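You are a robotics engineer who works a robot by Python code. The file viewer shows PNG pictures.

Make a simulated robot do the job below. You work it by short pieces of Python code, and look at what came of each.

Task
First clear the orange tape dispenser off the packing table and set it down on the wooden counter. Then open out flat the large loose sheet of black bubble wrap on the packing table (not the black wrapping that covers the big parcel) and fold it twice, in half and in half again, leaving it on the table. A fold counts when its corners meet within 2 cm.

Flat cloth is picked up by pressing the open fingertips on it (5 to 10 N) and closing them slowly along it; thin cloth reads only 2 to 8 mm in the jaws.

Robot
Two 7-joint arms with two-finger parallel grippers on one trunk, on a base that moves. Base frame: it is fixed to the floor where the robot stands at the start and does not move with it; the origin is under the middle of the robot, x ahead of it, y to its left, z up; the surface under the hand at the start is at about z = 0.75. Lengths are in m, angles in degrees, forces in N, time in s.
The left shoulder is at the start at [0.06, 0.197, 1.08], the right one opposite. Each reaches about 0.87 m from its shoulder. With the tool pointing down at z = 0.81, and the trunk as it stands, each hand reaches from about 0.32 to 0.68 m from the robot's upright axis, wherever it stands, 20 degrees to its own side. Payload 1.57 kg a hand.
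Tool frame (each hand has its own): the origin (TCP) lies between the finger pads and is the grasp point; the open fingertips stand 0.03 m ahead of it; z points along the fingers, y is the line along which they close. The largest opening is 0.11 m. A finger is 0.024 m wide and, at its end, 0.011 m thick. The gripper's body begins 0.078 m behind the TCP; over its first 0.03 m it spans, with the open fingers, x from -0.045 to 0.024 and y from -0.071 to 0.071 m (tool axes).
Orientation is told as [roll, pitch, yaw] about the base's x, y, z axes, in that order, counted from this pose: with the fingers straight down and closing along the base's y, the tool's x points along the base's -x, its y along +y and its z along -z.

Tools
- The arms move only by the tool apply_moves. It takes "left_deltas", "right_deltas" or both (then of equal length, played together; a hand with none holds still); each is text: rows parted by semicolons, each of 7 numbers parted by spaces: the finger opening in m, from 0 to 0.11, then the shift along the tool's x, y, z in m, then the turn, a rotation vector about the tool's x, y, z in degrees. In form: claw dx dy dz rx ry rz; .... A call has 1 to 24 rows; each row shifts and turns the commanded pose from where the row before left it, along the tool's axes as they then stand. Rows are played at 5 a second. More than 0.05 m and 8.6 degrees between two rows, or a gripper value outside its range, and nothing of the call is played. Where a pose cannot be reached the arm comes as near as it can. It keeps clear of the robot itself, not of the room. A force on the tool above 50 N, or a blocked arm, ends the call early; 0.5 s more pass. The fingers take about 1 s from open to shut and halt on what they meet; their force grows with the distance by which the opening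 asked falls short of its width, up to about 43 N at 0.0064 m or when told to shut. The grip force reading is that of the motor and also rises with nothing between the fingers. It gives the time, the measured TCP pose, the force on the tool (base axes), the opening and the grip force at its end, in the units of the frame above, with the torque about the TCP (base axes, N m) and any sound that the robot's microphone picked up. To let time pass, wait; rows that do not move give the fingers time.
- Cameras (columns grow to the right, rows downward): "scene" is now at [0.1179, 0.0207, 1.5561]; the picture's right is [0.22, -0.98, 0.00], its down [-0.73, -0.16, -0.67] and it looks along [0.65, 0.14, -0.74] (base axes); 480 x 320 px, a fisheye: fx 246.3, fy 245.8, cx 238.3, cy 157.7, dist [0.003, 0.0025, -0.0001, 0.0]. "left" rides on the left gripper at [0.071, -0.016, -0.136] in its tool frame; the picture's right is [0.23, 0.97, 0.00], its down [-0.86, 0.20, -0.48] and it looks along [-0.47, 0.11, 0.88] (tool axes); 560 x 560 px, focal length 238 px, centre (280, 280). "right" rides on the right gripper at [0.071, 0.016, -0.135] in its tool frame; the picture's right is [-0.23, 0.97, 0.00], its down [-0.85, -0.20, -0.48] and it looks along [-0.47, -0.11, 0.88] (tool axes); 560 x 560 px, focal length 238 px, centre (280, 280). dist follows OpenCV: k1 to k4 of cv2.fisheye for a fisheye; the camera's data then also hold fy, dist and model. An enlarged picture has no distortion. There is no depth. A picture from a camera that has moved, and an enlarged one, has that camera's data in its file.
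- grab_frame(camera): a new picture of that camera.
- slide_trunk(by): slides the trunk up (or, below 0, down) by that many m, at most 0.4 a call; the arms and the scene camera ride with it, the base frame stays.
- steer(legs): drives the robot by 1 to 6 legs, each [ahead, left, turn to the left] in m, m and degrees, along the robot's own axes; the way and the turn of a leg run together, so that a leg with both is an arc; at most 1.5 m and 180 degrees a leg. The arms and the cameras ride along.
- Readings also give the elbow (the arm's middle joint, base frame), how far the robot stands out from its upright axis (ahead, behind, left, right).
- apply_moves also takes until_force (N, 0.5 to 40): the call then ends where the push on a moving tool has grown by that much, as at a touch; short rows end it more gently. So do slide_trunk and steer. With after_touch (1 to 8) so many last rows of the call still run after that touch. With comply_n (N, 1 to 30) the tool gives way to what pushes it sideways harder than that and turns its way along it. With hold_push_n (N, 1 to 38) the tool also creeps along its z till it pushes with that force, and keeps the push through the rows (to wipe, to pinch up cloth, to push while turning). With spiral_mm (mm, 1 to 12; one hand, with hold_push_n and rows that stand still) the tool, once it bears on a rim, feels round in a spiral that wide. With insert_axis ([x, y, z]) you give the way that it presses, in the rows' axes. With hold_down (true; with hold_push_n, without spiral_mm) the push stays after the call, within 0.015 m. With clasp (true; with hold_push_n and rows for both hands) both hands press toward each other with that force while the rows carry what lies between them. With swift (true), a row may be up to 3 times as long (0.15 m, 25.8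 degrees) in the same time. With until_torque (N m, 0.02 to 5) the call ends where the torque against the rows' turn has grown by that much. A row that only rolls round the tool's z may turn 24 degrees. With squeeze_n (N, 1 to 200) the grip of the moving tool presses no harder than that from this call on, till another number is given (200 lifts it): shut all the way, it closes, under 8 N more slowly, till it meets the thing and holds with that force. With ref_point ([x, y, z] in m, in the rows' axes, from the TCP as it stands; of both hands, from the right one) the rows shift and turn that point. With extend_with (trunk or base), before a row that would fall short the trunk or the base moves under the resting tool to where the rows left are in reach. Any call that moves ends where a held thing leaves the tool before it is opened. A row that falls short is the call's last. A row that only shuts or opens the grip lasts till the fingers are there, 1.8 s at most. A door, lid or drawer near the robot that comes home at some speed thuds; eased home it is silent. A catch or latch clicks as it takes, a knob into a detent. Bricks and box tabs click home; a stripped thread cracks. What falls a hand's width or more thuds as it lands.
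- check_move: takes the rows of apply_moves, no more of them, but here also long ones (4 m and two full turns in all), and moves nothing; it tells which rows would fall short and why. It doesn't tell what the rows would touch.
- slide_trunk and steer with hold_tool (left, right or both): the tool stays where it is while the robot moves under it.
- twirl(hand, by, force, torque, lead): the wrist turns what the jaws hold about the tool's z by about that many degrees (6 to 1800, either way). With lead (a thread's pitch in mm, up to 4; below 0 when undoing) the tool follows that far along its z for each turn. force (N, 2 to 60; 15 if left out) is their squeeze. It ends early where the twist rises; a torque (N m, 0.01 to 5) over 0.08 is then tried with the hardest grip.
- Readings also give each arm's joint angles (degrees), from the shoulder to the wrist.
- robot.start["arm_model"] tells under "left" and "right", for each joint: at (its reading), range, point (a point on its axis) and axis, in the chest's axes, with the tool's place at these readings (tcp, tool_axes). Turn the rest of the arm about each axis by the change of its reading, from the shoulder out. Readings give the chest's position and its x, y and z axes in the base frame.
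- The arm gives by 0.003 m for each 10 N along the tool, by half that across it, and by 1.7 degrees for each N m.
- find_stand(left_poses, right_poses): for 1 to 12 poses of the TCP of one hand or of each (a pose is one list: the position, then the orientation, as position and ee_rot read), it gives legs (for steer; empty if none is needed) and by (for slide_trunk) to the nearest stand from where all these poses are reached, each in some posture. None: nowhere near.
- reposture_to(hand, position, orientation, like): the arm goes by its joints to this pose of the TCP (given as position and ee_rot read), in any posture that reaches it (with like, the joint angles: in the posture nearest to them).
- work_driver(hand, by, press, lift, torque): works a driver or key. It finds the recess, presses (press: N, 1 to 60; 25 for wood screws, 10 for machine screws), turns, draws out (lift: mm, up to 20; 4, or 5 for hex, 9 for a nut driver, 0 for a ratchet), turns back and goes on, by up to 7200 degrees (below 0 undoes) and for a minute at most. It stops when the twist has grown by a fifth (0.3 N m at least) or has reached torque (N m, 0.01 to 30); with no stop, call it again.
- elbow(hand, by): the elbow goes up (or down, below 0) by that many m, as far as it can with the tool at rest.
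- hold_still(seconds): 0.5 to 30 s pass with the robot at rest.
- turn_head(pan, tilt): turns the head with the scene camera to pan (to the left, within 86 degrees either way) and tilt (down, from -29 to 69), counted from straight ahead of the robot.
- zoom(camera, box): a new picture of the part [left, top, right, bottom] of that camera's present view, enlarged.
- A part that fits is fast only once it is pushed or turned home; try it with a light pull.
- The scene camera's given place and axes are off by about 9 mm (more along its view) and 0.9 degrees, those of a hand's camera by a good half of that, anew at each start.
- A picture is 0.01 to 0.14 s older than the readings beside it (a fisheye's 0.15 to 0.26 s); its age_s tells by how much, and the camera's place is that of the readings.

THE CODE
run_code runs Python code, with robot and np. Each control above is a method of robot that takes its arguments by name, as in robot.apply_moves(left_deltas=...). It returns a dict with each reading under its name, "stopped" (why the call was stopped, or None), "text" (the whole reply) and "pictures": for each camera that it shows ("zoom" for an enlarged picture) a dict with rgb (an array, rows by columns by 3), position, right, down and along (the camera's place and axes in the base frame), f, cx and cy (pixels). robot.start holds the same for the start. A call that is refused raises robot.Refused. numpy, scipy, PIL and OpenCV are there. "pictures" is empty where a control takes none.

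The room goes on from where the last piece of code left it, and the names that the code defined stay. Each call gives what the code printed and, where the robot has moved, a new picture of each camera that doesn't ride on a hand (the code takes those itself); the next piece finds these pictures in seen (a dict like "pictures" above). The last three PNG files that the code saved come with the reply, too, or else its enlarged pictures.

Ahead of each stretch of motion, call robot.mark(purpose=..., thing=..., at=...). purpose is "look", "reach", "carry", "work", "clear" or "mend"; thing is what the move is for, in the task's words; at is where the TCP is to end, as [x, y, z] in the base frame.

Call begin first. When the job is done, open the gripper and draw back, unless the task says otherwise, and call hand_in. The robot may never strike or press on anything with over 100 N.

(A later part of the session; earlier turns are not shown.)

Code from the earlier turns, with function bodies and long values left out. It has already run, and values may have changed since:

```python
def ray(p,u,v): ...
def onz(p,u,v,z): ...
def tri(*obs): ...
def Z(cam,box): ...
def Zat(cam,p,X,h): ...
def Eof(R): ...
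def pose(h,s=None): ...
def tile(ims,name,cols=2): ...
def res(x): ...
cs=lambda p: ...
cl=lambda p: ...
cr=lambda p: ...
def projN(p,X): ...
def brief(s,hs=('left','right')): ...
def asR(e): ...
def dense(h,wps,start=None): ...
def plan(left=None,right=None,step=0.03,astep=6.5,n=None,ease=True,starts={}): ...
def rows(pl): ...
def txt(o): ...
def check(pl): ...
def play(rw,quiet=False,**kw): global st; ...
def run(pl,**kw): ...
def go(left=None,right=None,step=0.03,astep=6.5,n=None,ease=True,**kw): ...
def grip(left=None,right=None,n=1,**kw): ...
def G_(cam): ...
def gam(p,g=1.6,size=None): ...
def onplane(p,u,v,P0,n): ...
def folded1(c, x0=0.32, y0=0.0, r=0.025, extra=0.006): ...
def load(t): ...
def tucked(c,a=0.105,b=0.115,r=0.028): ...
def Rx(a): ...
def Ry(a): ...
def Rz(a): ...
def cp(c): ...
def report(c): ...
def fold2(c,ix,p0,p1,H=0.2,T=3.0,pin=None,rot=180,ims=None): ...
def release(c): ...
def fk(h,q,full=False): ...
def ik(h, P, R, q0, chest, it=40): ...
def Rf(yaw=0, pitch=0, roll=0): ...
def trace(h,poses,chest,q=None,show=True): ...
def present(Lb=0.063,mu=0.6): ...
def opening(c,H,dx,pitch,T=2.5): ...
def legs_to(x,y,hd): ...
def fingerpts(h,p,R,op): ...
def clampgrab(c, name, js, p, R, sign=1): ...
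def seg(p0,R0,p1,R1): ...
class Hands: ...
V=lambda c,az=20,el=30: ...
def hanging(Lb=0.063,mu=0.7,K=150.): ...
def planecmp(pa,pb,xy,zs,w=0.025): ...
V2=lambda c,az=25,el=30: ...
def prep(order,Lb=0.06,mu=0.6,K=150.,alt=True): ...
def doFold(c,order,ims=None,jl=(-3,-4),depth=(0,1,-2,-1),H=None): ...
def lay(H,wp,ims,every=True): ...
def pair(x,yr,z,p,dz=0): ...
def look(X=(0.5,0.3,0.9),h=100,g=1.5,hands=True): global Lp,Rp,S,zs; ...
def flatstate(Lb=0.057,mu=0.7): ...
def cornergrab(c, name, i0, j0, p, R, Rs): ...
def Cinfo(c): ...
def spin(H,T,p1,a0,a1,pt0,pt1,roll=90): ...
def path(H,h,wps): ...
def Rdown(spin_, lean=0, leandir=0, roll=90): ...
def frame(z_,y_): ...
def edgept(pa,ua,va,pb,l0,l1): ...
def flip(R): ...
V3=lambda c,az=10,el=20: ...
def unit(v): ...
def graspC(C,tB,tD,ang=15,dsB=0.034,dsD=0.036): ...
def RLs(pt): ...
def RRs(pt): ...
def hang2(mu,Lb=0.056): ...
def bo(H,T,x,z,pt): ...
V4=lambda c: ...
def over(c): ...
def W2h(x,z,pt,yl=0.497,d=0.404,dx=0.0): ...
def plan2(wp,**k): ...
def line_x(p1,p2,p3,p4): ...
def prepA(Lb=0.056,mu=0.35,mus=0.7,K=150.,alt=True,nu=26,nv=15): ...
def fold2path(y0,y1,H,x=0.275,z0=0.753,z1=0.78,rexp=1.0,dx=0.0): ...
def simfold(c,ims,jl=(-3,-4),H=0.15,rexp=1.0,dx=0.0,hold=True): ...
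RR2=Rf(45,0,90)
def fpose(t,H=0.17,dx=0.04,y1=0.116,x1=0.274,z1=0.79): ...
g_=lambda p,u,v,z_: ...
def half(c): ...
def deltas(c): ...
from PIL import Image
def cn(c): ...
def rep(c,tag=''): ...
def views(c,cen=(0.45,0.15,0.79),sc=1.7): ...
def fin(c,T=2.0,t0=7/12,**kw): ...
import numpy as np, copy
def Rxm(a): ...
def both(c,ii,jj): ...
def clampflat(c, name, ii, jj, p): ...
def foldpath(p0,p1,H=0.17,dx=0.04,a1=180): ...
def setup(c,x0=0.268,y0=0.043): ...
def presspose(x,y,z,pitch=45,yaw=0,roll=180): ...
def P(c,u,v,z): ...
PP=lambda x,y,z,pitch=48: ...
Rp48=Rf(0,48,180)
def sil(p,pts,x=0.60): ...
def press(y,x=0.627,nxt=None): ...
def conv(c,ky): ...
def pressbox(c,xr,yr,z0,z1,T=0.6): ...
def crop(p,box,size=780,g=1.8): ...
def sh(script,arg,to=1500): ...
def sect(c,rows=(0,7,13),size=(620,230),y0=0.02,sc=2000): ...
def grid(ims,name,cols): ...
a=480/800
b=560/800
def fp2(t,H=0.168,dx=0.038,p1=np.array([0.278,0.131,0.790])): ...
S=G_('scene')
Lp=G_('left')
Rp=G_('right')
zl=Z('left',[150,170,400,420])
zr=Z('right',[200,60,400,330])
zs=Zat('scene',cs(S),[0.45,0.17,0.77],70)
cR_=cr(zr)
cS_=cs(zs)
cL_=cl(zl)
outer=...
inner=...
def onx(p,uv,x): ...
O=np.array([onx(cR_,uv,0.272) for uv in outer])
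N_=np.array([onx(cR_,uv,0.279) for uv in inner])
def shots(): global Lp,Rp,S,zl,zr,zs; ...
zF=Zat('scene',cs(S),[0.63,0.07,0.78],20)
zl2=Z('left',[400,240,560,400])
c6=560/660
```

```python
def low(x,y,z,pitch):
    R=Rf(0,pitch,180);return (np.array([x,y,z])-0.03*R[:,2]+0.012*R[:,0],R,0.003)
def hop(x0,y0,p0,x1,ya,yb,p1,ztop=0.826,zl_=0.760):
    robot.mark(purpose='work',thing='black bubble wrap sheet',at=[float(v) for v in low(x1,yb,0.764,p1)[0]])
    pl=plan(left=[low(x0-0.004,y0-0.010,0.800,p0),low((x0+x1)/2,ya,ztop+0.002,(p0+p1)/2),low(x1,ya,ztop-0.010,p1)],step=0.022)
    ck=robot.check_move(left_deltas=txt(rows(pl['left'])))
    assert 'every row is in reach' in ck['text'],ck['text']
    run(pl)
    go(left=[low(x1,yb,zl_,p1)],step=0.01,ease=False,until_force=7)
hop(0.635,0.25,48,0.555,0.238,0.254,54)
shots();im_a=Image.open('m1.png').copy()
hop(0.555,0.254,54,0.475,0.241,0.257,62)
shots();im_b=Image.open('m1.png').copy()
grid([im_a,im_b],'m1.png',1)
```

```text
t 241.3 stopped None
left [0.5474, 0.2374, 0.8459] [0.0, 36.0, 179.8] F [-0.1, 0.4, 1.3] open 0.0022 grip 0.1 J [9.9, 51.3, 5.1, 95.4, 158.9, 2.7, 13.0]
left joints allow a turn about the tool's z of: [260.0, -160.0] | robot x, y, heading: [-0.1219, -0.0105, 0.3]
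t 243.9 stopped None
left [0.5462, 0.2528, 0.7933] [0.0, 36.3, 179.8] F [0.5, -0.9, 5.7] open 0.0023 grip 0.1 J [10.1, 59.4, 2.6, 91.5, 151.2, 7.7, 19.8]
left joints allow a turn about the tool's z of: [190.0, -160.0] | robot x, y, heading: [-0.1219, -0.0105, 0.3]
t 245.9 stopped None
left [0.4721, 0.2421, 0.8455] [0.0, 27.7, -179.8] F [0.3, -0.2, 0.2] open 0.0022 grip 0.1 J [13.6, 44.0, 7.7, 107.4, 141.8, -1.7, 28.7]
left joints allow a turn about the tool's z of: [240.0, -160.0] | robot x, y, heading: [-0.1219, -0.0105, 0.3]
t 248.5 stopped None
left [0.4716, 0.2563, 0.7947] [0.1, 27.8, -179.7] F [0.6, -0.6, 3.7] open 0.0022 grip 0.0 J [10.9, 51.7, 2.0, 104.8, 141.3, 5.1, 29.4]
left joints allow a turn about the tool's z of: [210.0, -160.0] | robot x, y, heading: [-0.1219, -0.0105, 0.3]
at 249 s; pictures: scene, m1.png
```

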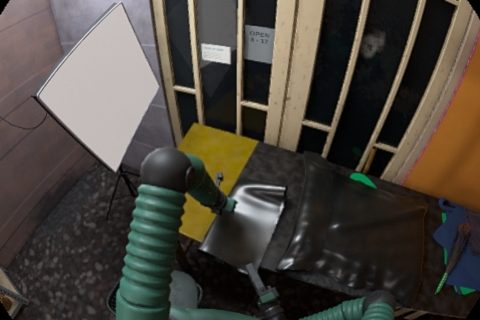

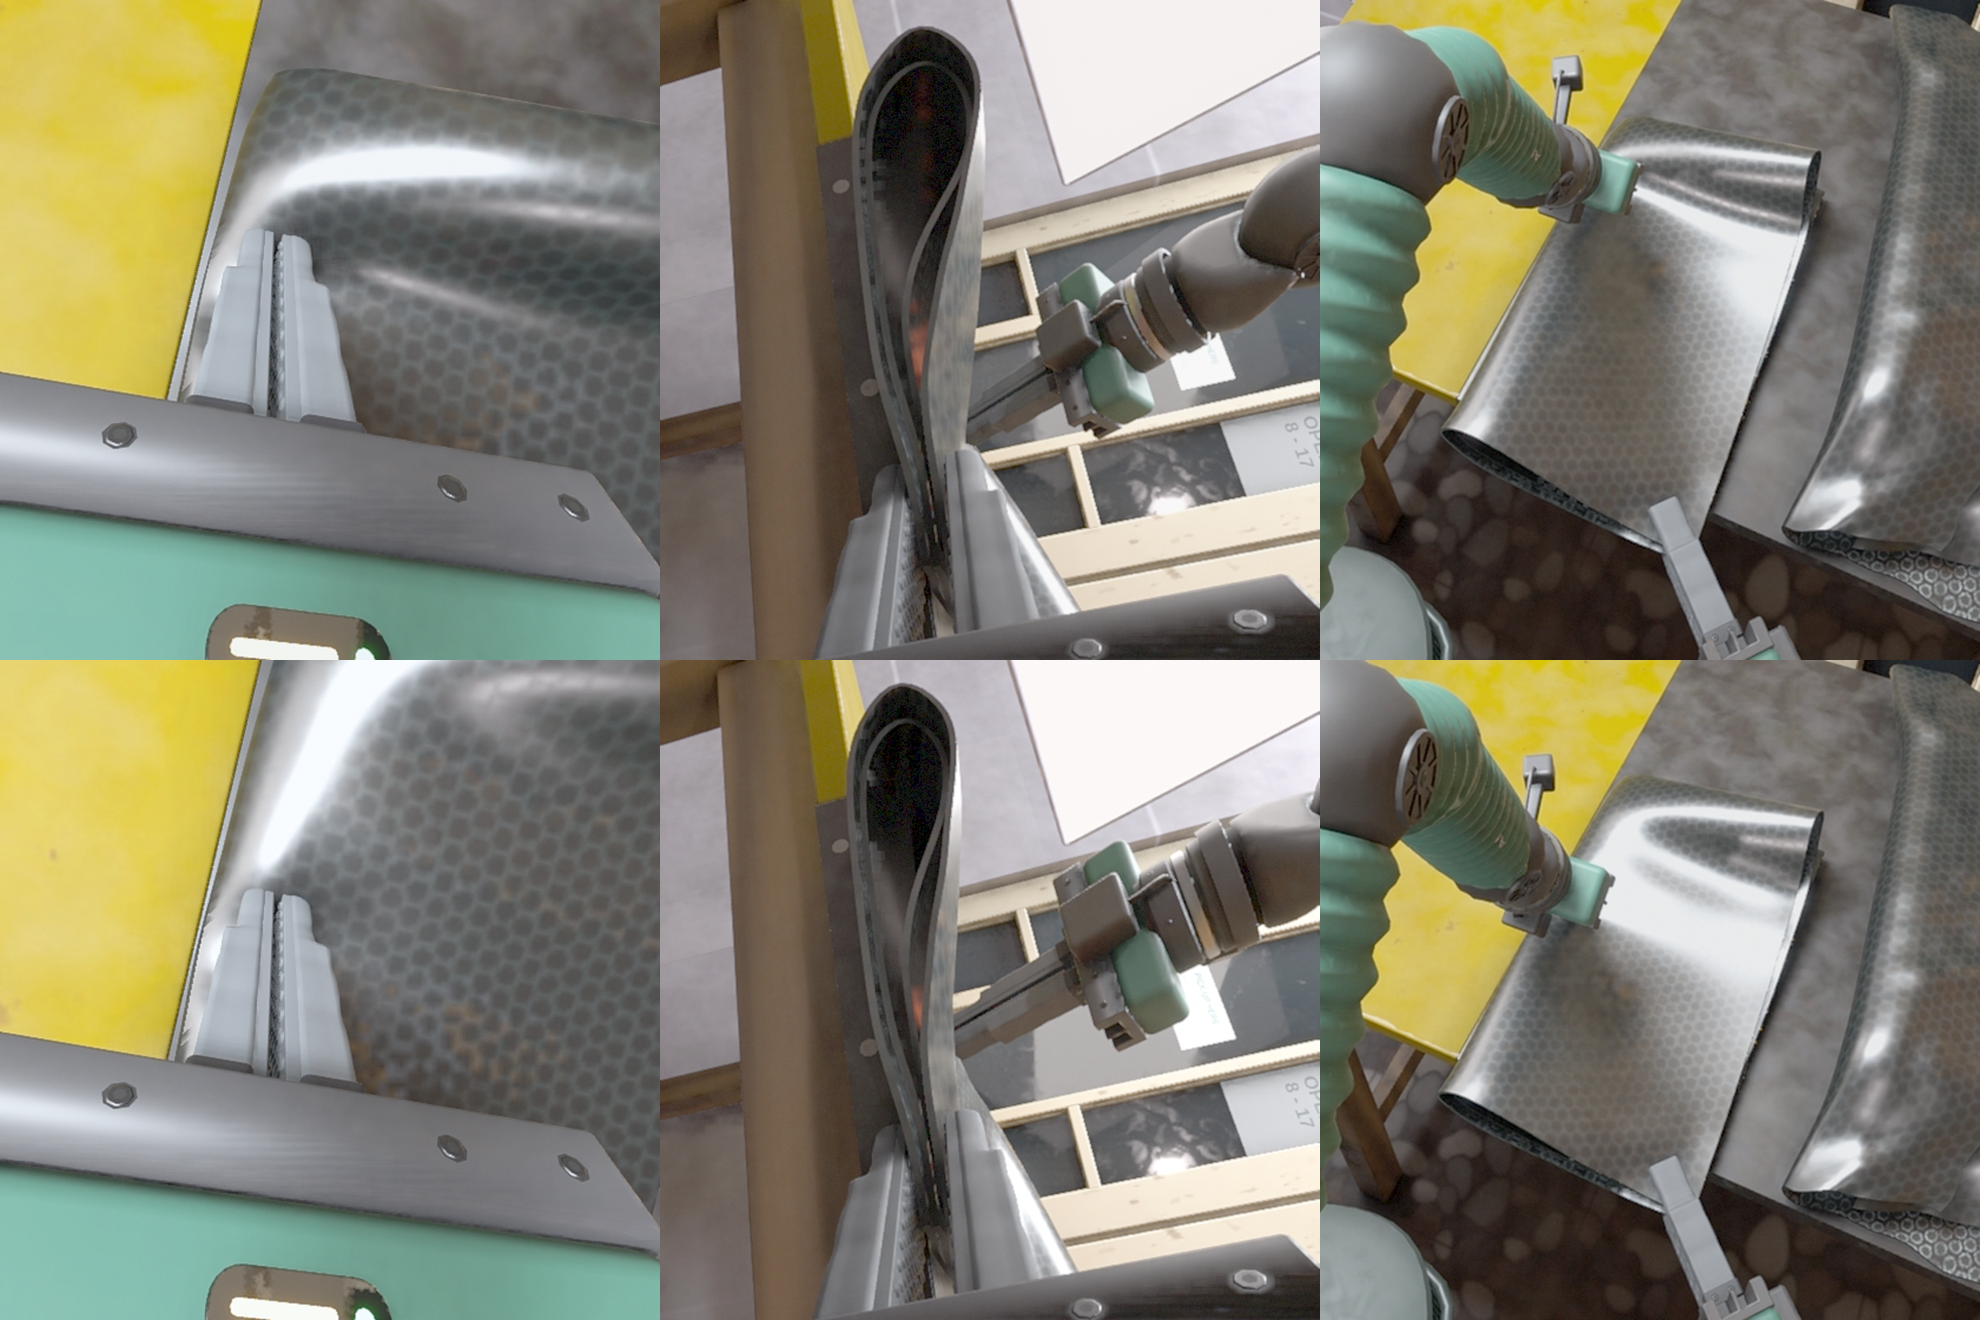

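```python
hop(0.475,0.257,62,0.397,0.246,0.260,70,ztop=0.818)
shots();im_a=Image.open('m1.png').copy()
hop(0.397,0.260,70,0.325,0.251,0.263,78,ztop=0.812)
shots();im_b=Image.open('m1.png').copy()
grid([im_a,im_b],'m1.png',1)
```

```text
t 250.3 stopped None
left [0.3966, 0.2479, 0.8396] [0.1, 20.1, 179.8] F [-0.6, 0.5, -0.9] open 0.0022 grip 0.0 J [19.5, 38.9, 11.9, 118.2, 137.9, -4.9, 29.6]
left joints allow a turn about the tool's z of: [230.0, -160.0] | robot x, y, heading: [-0.1219, -0.0105, 0.3]
t 253.1 stopped stopped in row 5 (left hand): the force on the tool changed by as much as was asked; the commanded pose now lies on the row's line, as far along as the tool got
left [0.3984, 0.2581, 0.795] [0.2, 20.0, 180.0] F [-1.7, -0.8, 3.6] open 0.0022 grip 0.1 J [15.2, 46.2, 5.1, 115.2, 136.5, 1.3, 30.9]
left joints allow a turn about the tool's z of: [260.0, -160.0] | robot x, y, heading: [-0.1219, -0.0105, 0.3] | stopped in row 5 (left hand): the force on the tool changed by as much as was asked; the commanded pose now lies on the row's line, as far along as the tool got
t 254.8 stopped None
left [0.3298, 0.2523, 0.8318] [-0.4, 12.2, 179.8] F [-1.1, 0.3, -0.1] open 0.0022 grip 0.0 J [24.3, 36.1, 15.6, 125.5, 136.0, -10.0, 29.8]
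left joints allow a turn about the tool's z of: [230.0, -160.0] | robot x, y, heading: [-0.1219, -0.0105, 0.3]
t 256.8 stopped None
left [0.331, 0.2628, 0.7931] [0.0, 11.9, 179.9] F [-0.8, -0.2, 5.6] open 0.0023 grip 0.5 J [20.9, 42.7, 9.5, 123.0, 133.1, -4.7, 31.6]
left joints allow a turn about the tool's z of: [230.0, -170.0] | robot x, y, heading: [-0.1219, -0.0105, 0.3]
at 257 s; pictures: scene, m1.png
```

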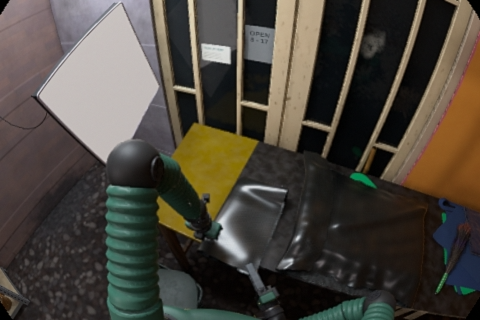

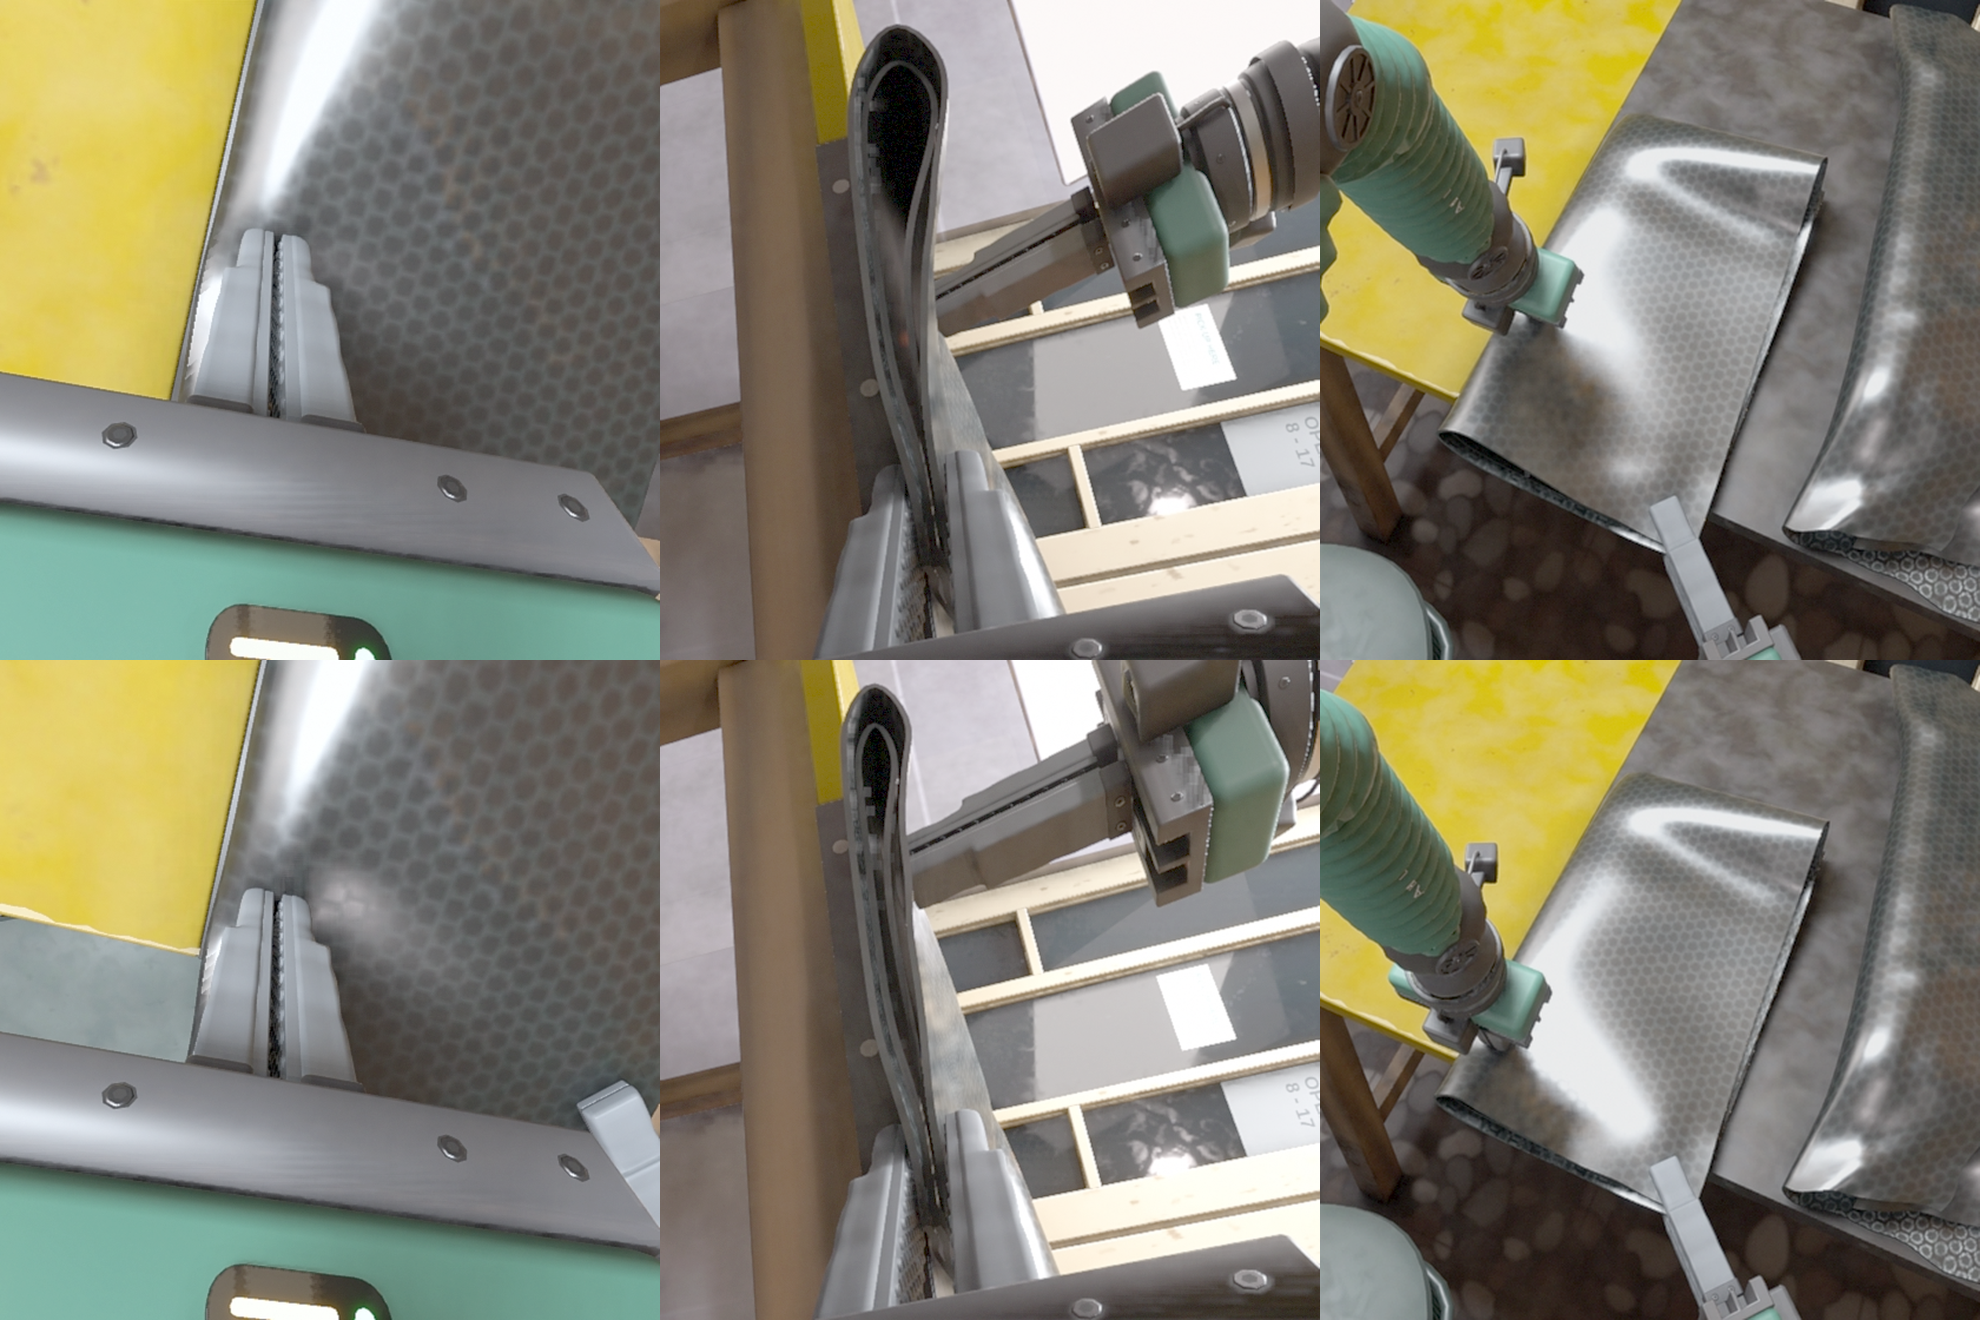

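```python
robot.mark(purpose='clear',thing='black bubble wrap sheet',at=[0.32,0.30,0.87])
pl_,Rl_=pose('left')
go(left=[(pl_+[-0.002,0.002,0.04],Rl_,0.003),(pl_+[-0.01,0.035,0.078],Rl_,0.003)],step=0.025)
S=G_('scene');Lp=G_('left');Rp=G_('right')
zr=Z('right',[200,50,410,330]);zr2=Z('right',[245,230,335,320]);zs=Zat('scene',cs(S),[0.45,0.17,0.77],70);zN=Zat('scene',cs(S),[0.28,0.09,0.765],18)
tile([gam(zr,2.1,800),gam(zr2,2.5,800),gam(zs,1.7,800),gam(zN,2.0,800)],'m1.png',cols=2)
```

```text
t 258.2 stopped None
left [0.3235, 0.2973, 0.8722] [-0.1, 11.9, 179.9] F [0.4, -0.2, -1.1] open 0.0022 grip 0.0 J [44.3, 32.3, 29.8, 125.0, 141.5, -18.6, 15.5]
left joints allow a turn about the tool's z of: [210.0, -170.0] | robot x, y, heading: [-0.1219, -0.0105, 0.3]
at 258 s; pictures: scene, m1.png
```

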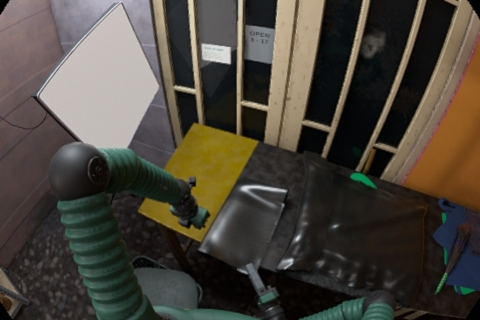

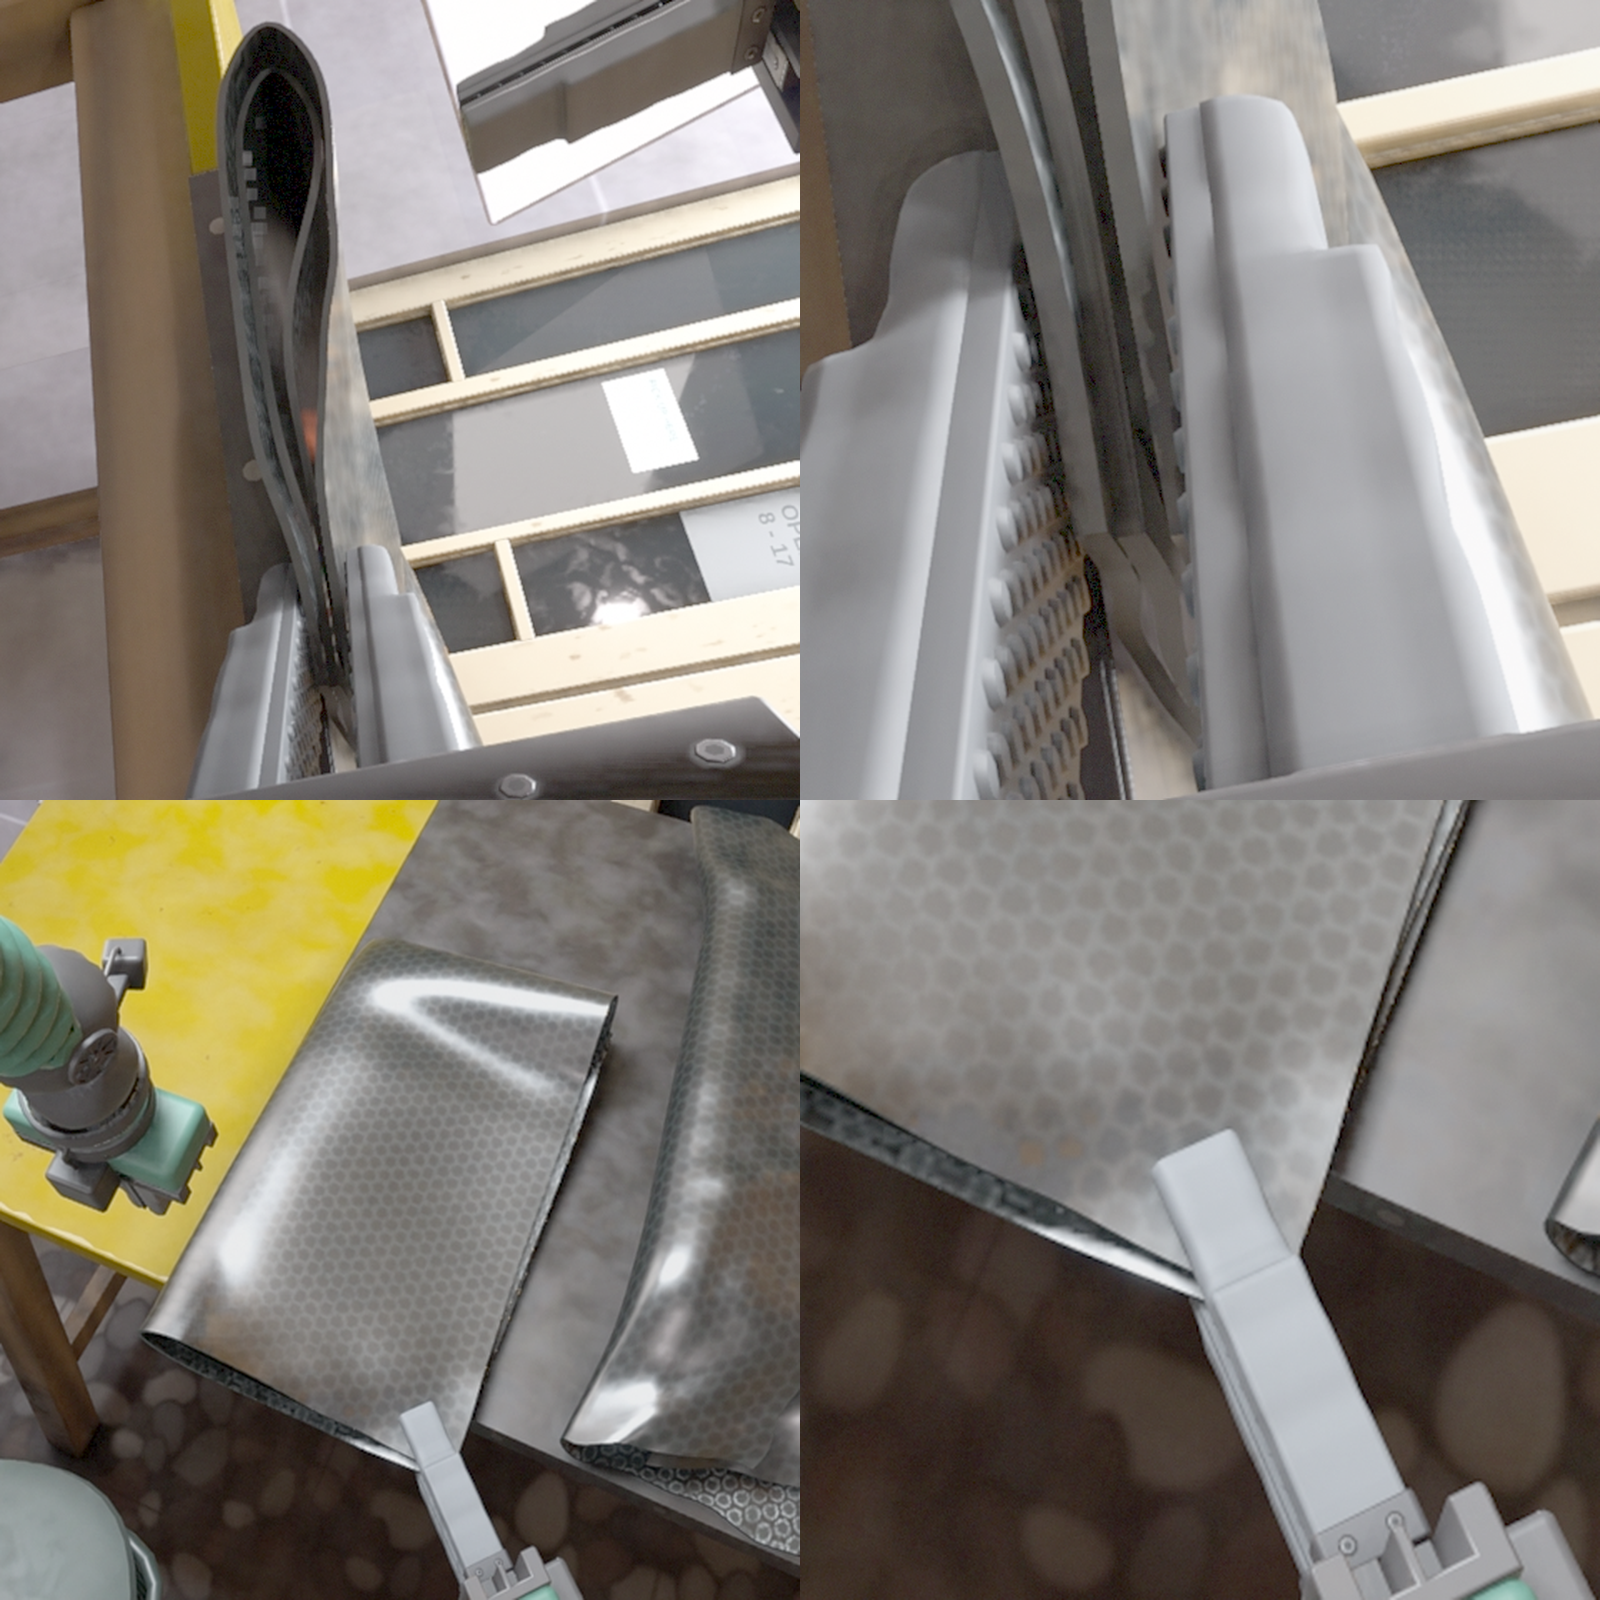

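```python
pr,Rr=pose('right')
back=pr-0.06*RR2[:,2]
robot.mark(purpose='clear',thing='black bubble wrap sheet',at=[float(v) for v in back])
play({'right':[[0.014,0,0,0,0,0,0],[0.018,0,0,0,0,0,0],[0.023,0,0,0,0,0,0],[0.03,0,0,0,0,0,0],[0.04,0,0,0,0,0,0]]})
go(right=[(back,RR2,0.045)],step=0.018)
S=G_('scene');Lp=G_('left');Rp=G_('right')
zr=Z('right',[200,70,410,330]);zr2=Z('right',[235,215,345,325]);zs=Zat('scene',cs(S),[0.45,0.17,0.77],70);zN=Zat('scene',cs(S),[0.28,0.07,0.765],16)
tile([gam(zr,2.1,800),gam(zr2,2.3,800),gam(zs,1.7,800),gam(zN,2.0,800)],'m1.png',cols=2)
```

```text
t 259.5 stopped None
right [0.2665, 0.0718, 0.7587] [90.0, -0.2, -44.8] F [-0.8, -0.4, 0.0] open 0.0403 grip 0.0 J [24.4, 112.4, 28.7, 112.6, -64.1, -79.6, 37.4]
right joints allow a turn about the tool's z of: [140.0, -240.0] | robot x, y, heading: [-0.1219, -0.0105, 0.3]
t 260.9 stopped None
right [0.2237, 0.0299, 0.7593] [90.2, 0.2, -44.8] F [0.4, 0.7, -0.7] open 0.045 grip 0.1 J [28.5, 112.5, 19.8, 117.7, -70.6, -85.9, 36.5]
right joints allow a turn about the tool's z of: [140.0, -220.0] | robot x, y, heading: [-0.1219, -0.0105, 0.3]
at 261 s; pictures: scene, m1.png
```

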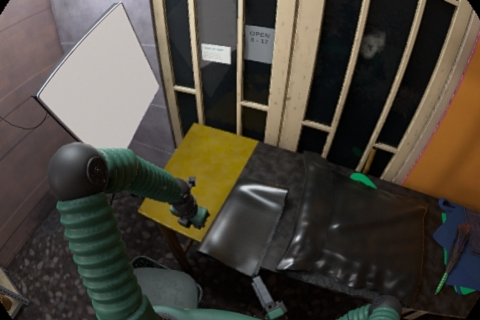

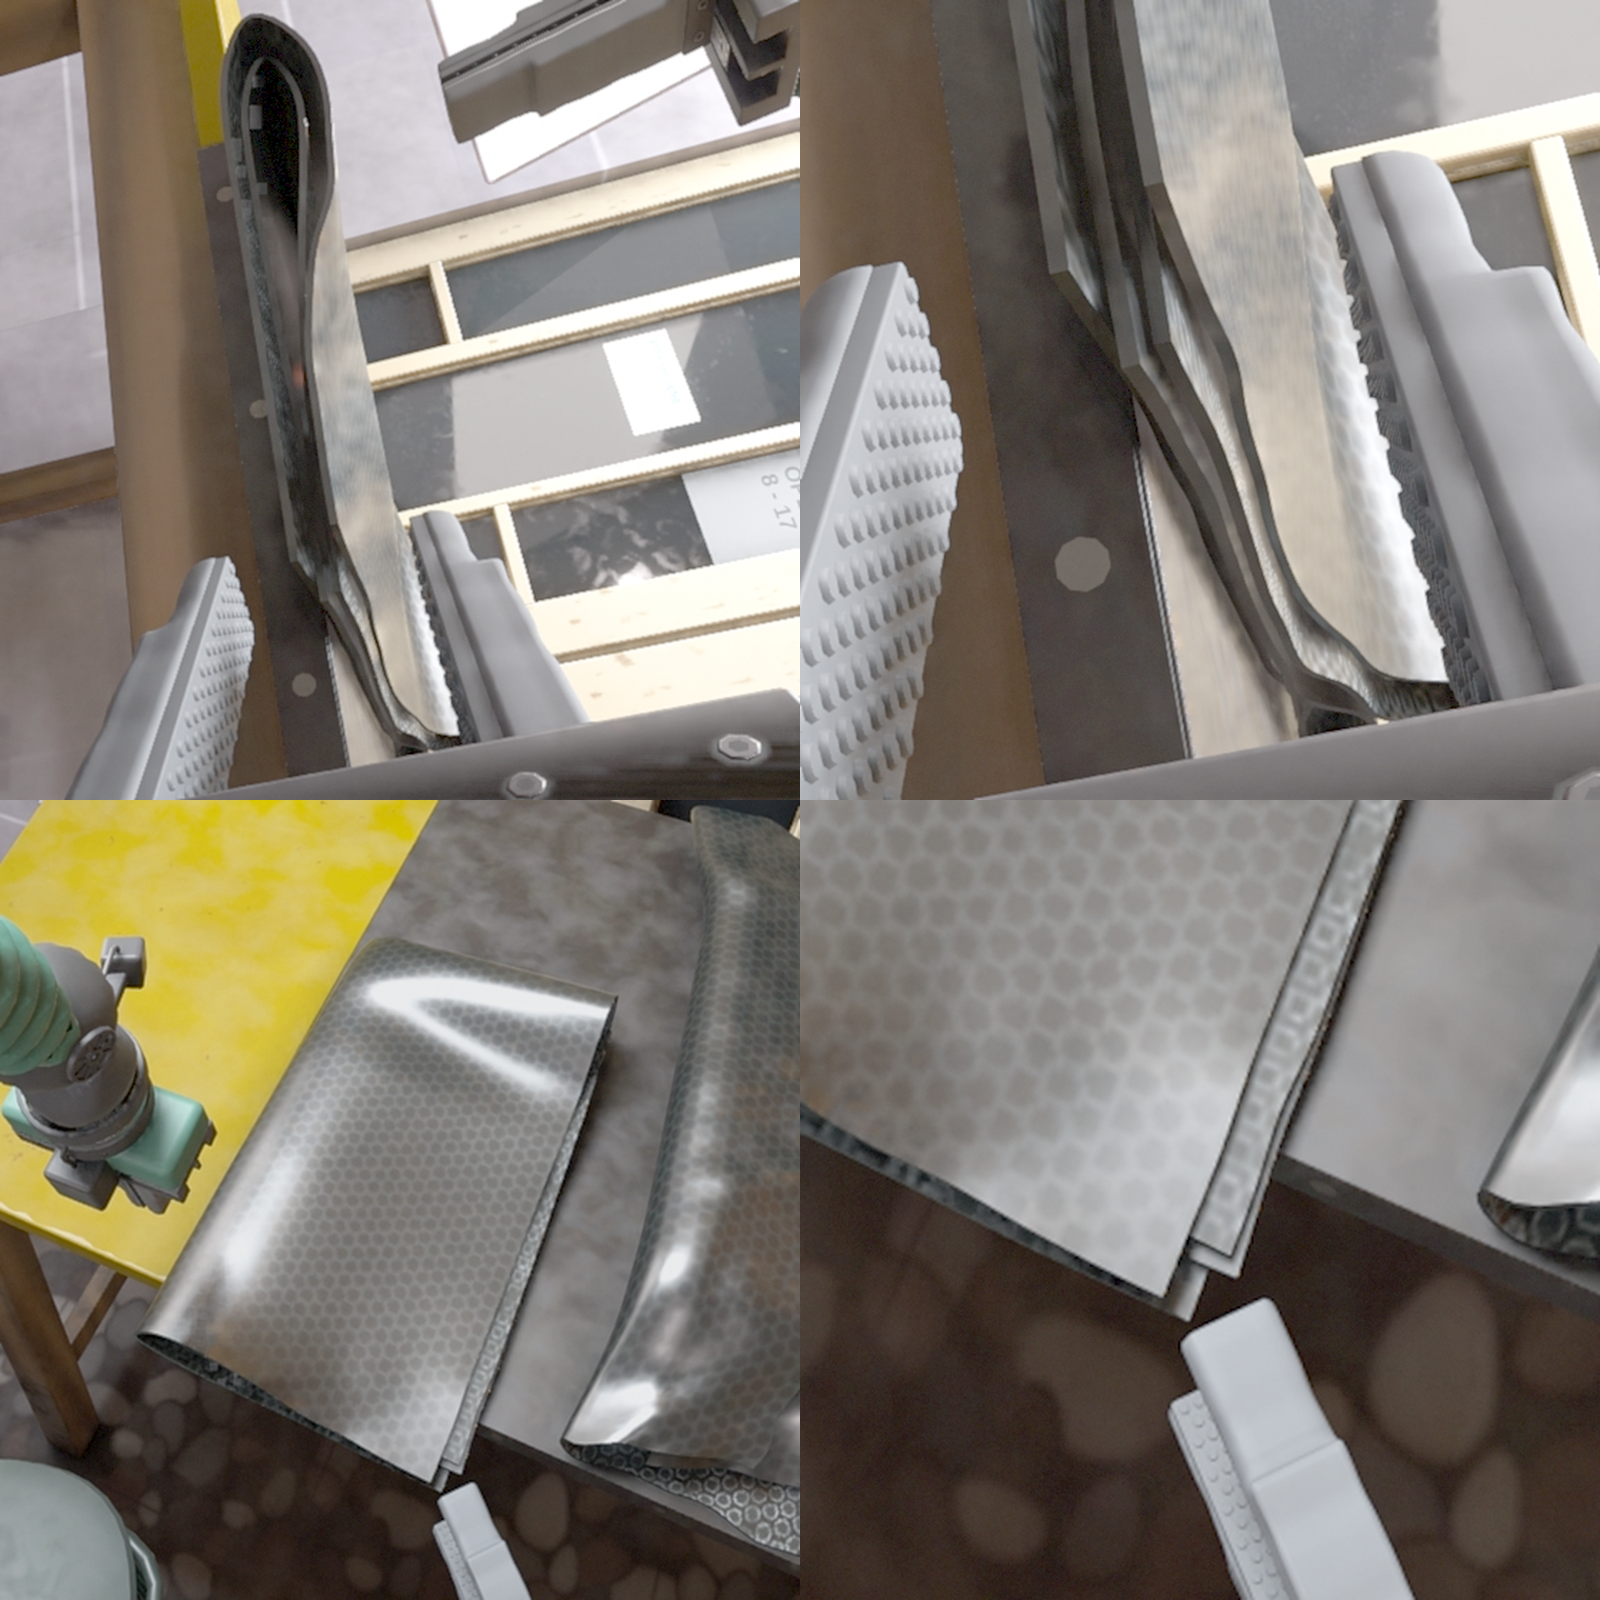

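```python
def corners4(obs):
    C4={}
    for k in 'ABCD':
        X,res=tri(*[(p,d[k][0]*f,d[k][1]*f) for p,d,f in obs]);C4[k]=X;print(k,np.round(X,4),res)
    for i,k in enumerate('ABCD'):
        for l in 'ABCD'[i+1:]:
            d=C4[l]-C4[k];print(k+l,np.round(d*1e3,1),'plan %.1f  3D %.1f'%(np.linalg.norm(d[:2])*1e3,np.linalg.norm(d)*1e3))
    return C4
C4=corners4([(cs(zN),dict(A=(389,521),B=(437,477),C=(430,456),D=(364,498)),a),(cr(zr2),dict(A=(259,273),B=(330,367),C=(362,343),D=(357,184)),b)])
```

```text
A [0.2525 0.0625 0.751 ] [0.0003, 0.0003]
B [0.2658 0.0542 0.7559] [0.0002, 0.0002]
C [0.2686 0.0574 0.7601] [0.0002, 0.0002]
D [0.2512 0.07   0.7642] [0.0001, 0.0001]
AB [13.3 -8.3  4.9] plan 15.7  3D 16.4
AC [16.1 -5.1  9.1] plan 16.9  3D 19.2
AD [-1.3  7.5 13.2] plan 7.6  3D 15.2
BC [2.8 3.2 4.2] plan 4.3  3D 6.0
BD [-14.6  15.8   8.3] plan 21.5  3D 23.1
CD [-17.4  12.6   4.1] plan 21.5  3D 21.9
at 261 s; pictures: none, as the robot has not moved
```

```python
zE=Zat('scene',cs(S),[0.262,0.245,0.765],14);zF=Zat('scene',cs(S),[0.62,0.07,0.79],18);zr3=Z('right',[215,65,315,165]);zK=Zat('scene',cs(S),[0.61,0.22,0.78],24)
tile([gam(zE,2.8,800),gam(zr3,2.6,800),gam(zF,2.2,800),gam(Lp,1.6,800)],'m1.png',cols=2)
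```

```text
at 261 s; pictures: m1.png
```

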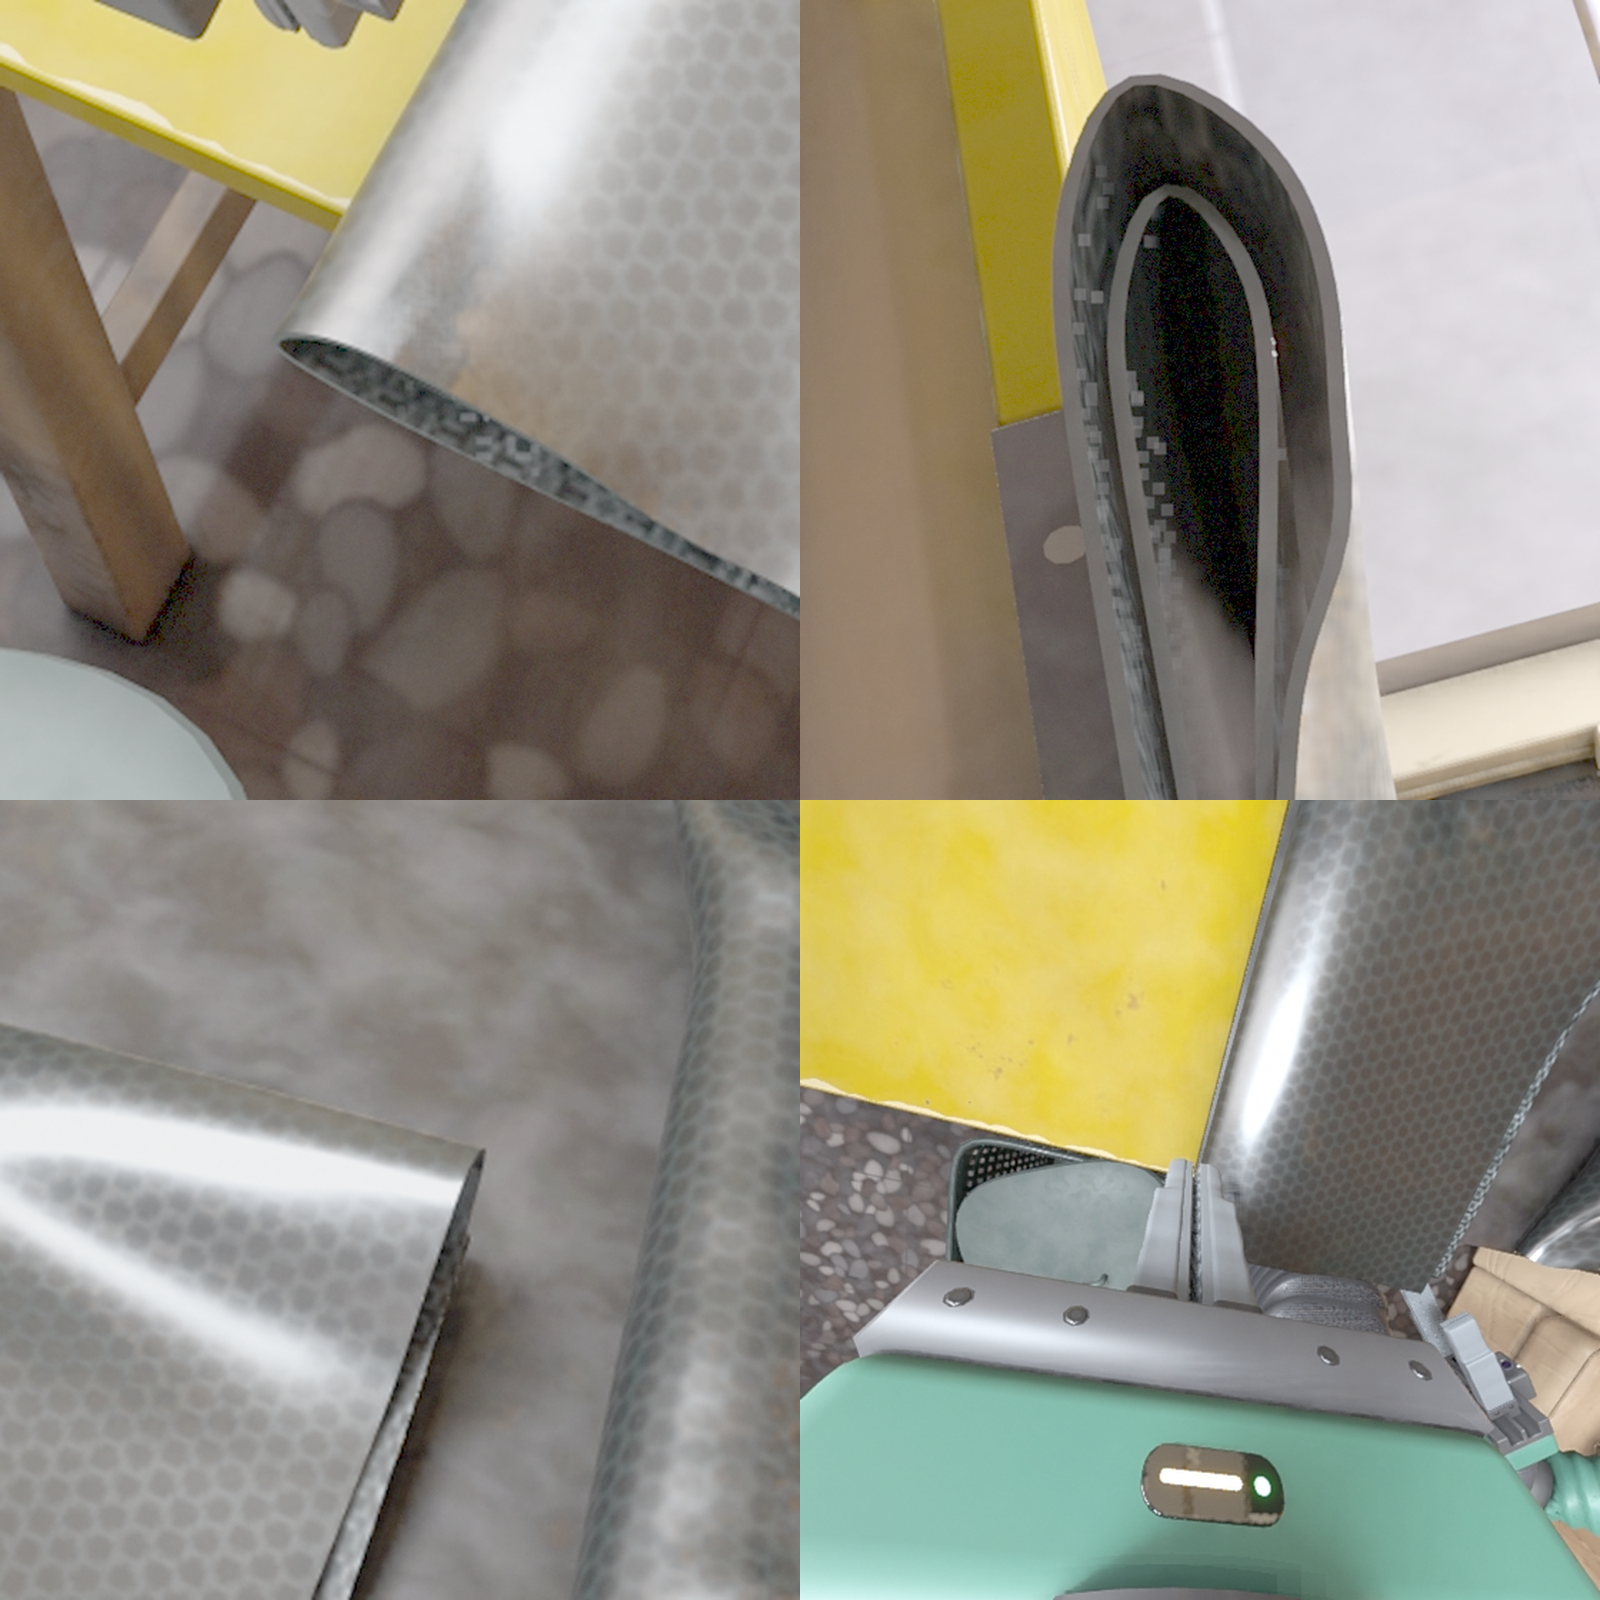

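```python
Xo,res=tri((cs(zE),281*a,346*a),(cr(zr3),343*b,81*b));print('outer apex',np.round(Xo,4),res)
outer=[(330,790),(300,580),(270,400),(260,300),(275,175),(310,100),(343,81),(400,100),(470,165),(520,265),(540,400),(540,520),(520,620),(495,700),(488,790)]
inner=[(372,790),(340,560),(315,380),(322,260),(345,210),(368,190),(410,215),(450,280),(470,380),(470,500),(464,650),(466,790)]
O=np.array([onx(cr(zr3),uv,Xo[0]) for uv in outer]);print(np.round(O[:,1:],4).tolist())
for r in (0.008,0.012):
    N_=np.array([onx(cr(zr3),uv,Xo[0]+r) for uv in inner]);print(r,np.round(N_[:,1:],4).tolist())
print('far flap corner',[np.round(onz(cs(zF),485*a,351*a,z),4) for z in (0.79,0.80,0.81)])
print('far static corner',[np.round(onz(cs(zF),469*a,436*a,z),4) for z in (0.756,0.765)])
o,d=ray(cr(zr2),650*b,683*b);print('top of cone',[np.round(o+d*(x-o[0])/d[0],4) for x in (0.59,0.61)])
zs_=cs(zs);print('kink',[np.round(onz(zs_,378*a,140*a,z),4) for z in (0.77,0.785)])
```

```text
outer apex [0.261  0.2845 0.7692] [0.0002, 0.0002]
[[0.1639, 0.7504], [0.198, 0.7511], [0.2298, 0.7512], [0.2481, 0.7521], [0.2706, 0.7572], [0.283, 0.7641], [0.2847, 0.7692], [0.2777, 0.7766], [0.2614, 0.7842], [0.2407, 0.7878], [0.2166, 0.7865], [0.197, 0.7831], [0.1821, 0.7779], [0.1709, 0.7728], [0.1577, 0.7698]]
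0.008 [[0.1699, 0.7548], [0.2086, 0.756], [0.2415, 0.7569], [0.2634, 0.761], [0.2717, 0.7656], [0.2742, 0.7694], [0.267, 0.7747], [0.2526, 0.7783], [0.2335, 0.7782], [0.2126, 0.7748], [0.1881, 0.77], [0.166, 0.7668]]
0.012 [[0.1736, 0.7544], [0.2132, 0.7556], [0.2467, 0.7566], [0.2691, 0.7607], [0.2775, 0.7654], [0.2801, 0.7693], [0.2728, 0.7746], [0.2581, 0.7784], [0.2385, 0.7782], [0.2173, 0.7748], [0.1923, 0.7699], [0.1697, 0.7666]]
far flap corner [array([0.6507, 0.0494, 0.79  ]), array([0.6427, 0.0491, 0.8   ]), array([0.6346, 0.0488, 0.81  ])]
far static corner [array([0.6402, 0.0468, 0.756 ]), array([0.6334, 0.0466, 0.765 ])]
top of cone [array([0.59  , 0.0564, 0.801 ]), array([0.61  , 0.0593, 0.8019])]
kink [array([0.6469, 0.2593, 0.77  ]), array([0.6351, 0.2551, 0.785 ])]
at 261 s; pictures: none, as the robot has not moved
```

```python
def avgzoom(cam,X,h,n=6,p=None):
    ps=[Zat(cam,p or cs(S),X,h) for i in range(n)]
    o=dict(ps[0]);o['rgb']=np.mean([q['rgb'] for q in ps],0).astype(np.uint8);return o
zE=avgzoom('scene',[0.262,0.235,0.76],10);zE2=avgzoom('scene',[0.258,0.13,0.76],12)
zl2=Z('left',[330,260,480,410])
tile([gam(zE,3.0,800),gam(zE2,3.0,800),gam(zl2,2.2,800)],'m1.png',cols=2)
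```

```text
at 261 s; pictures: m1.png
```

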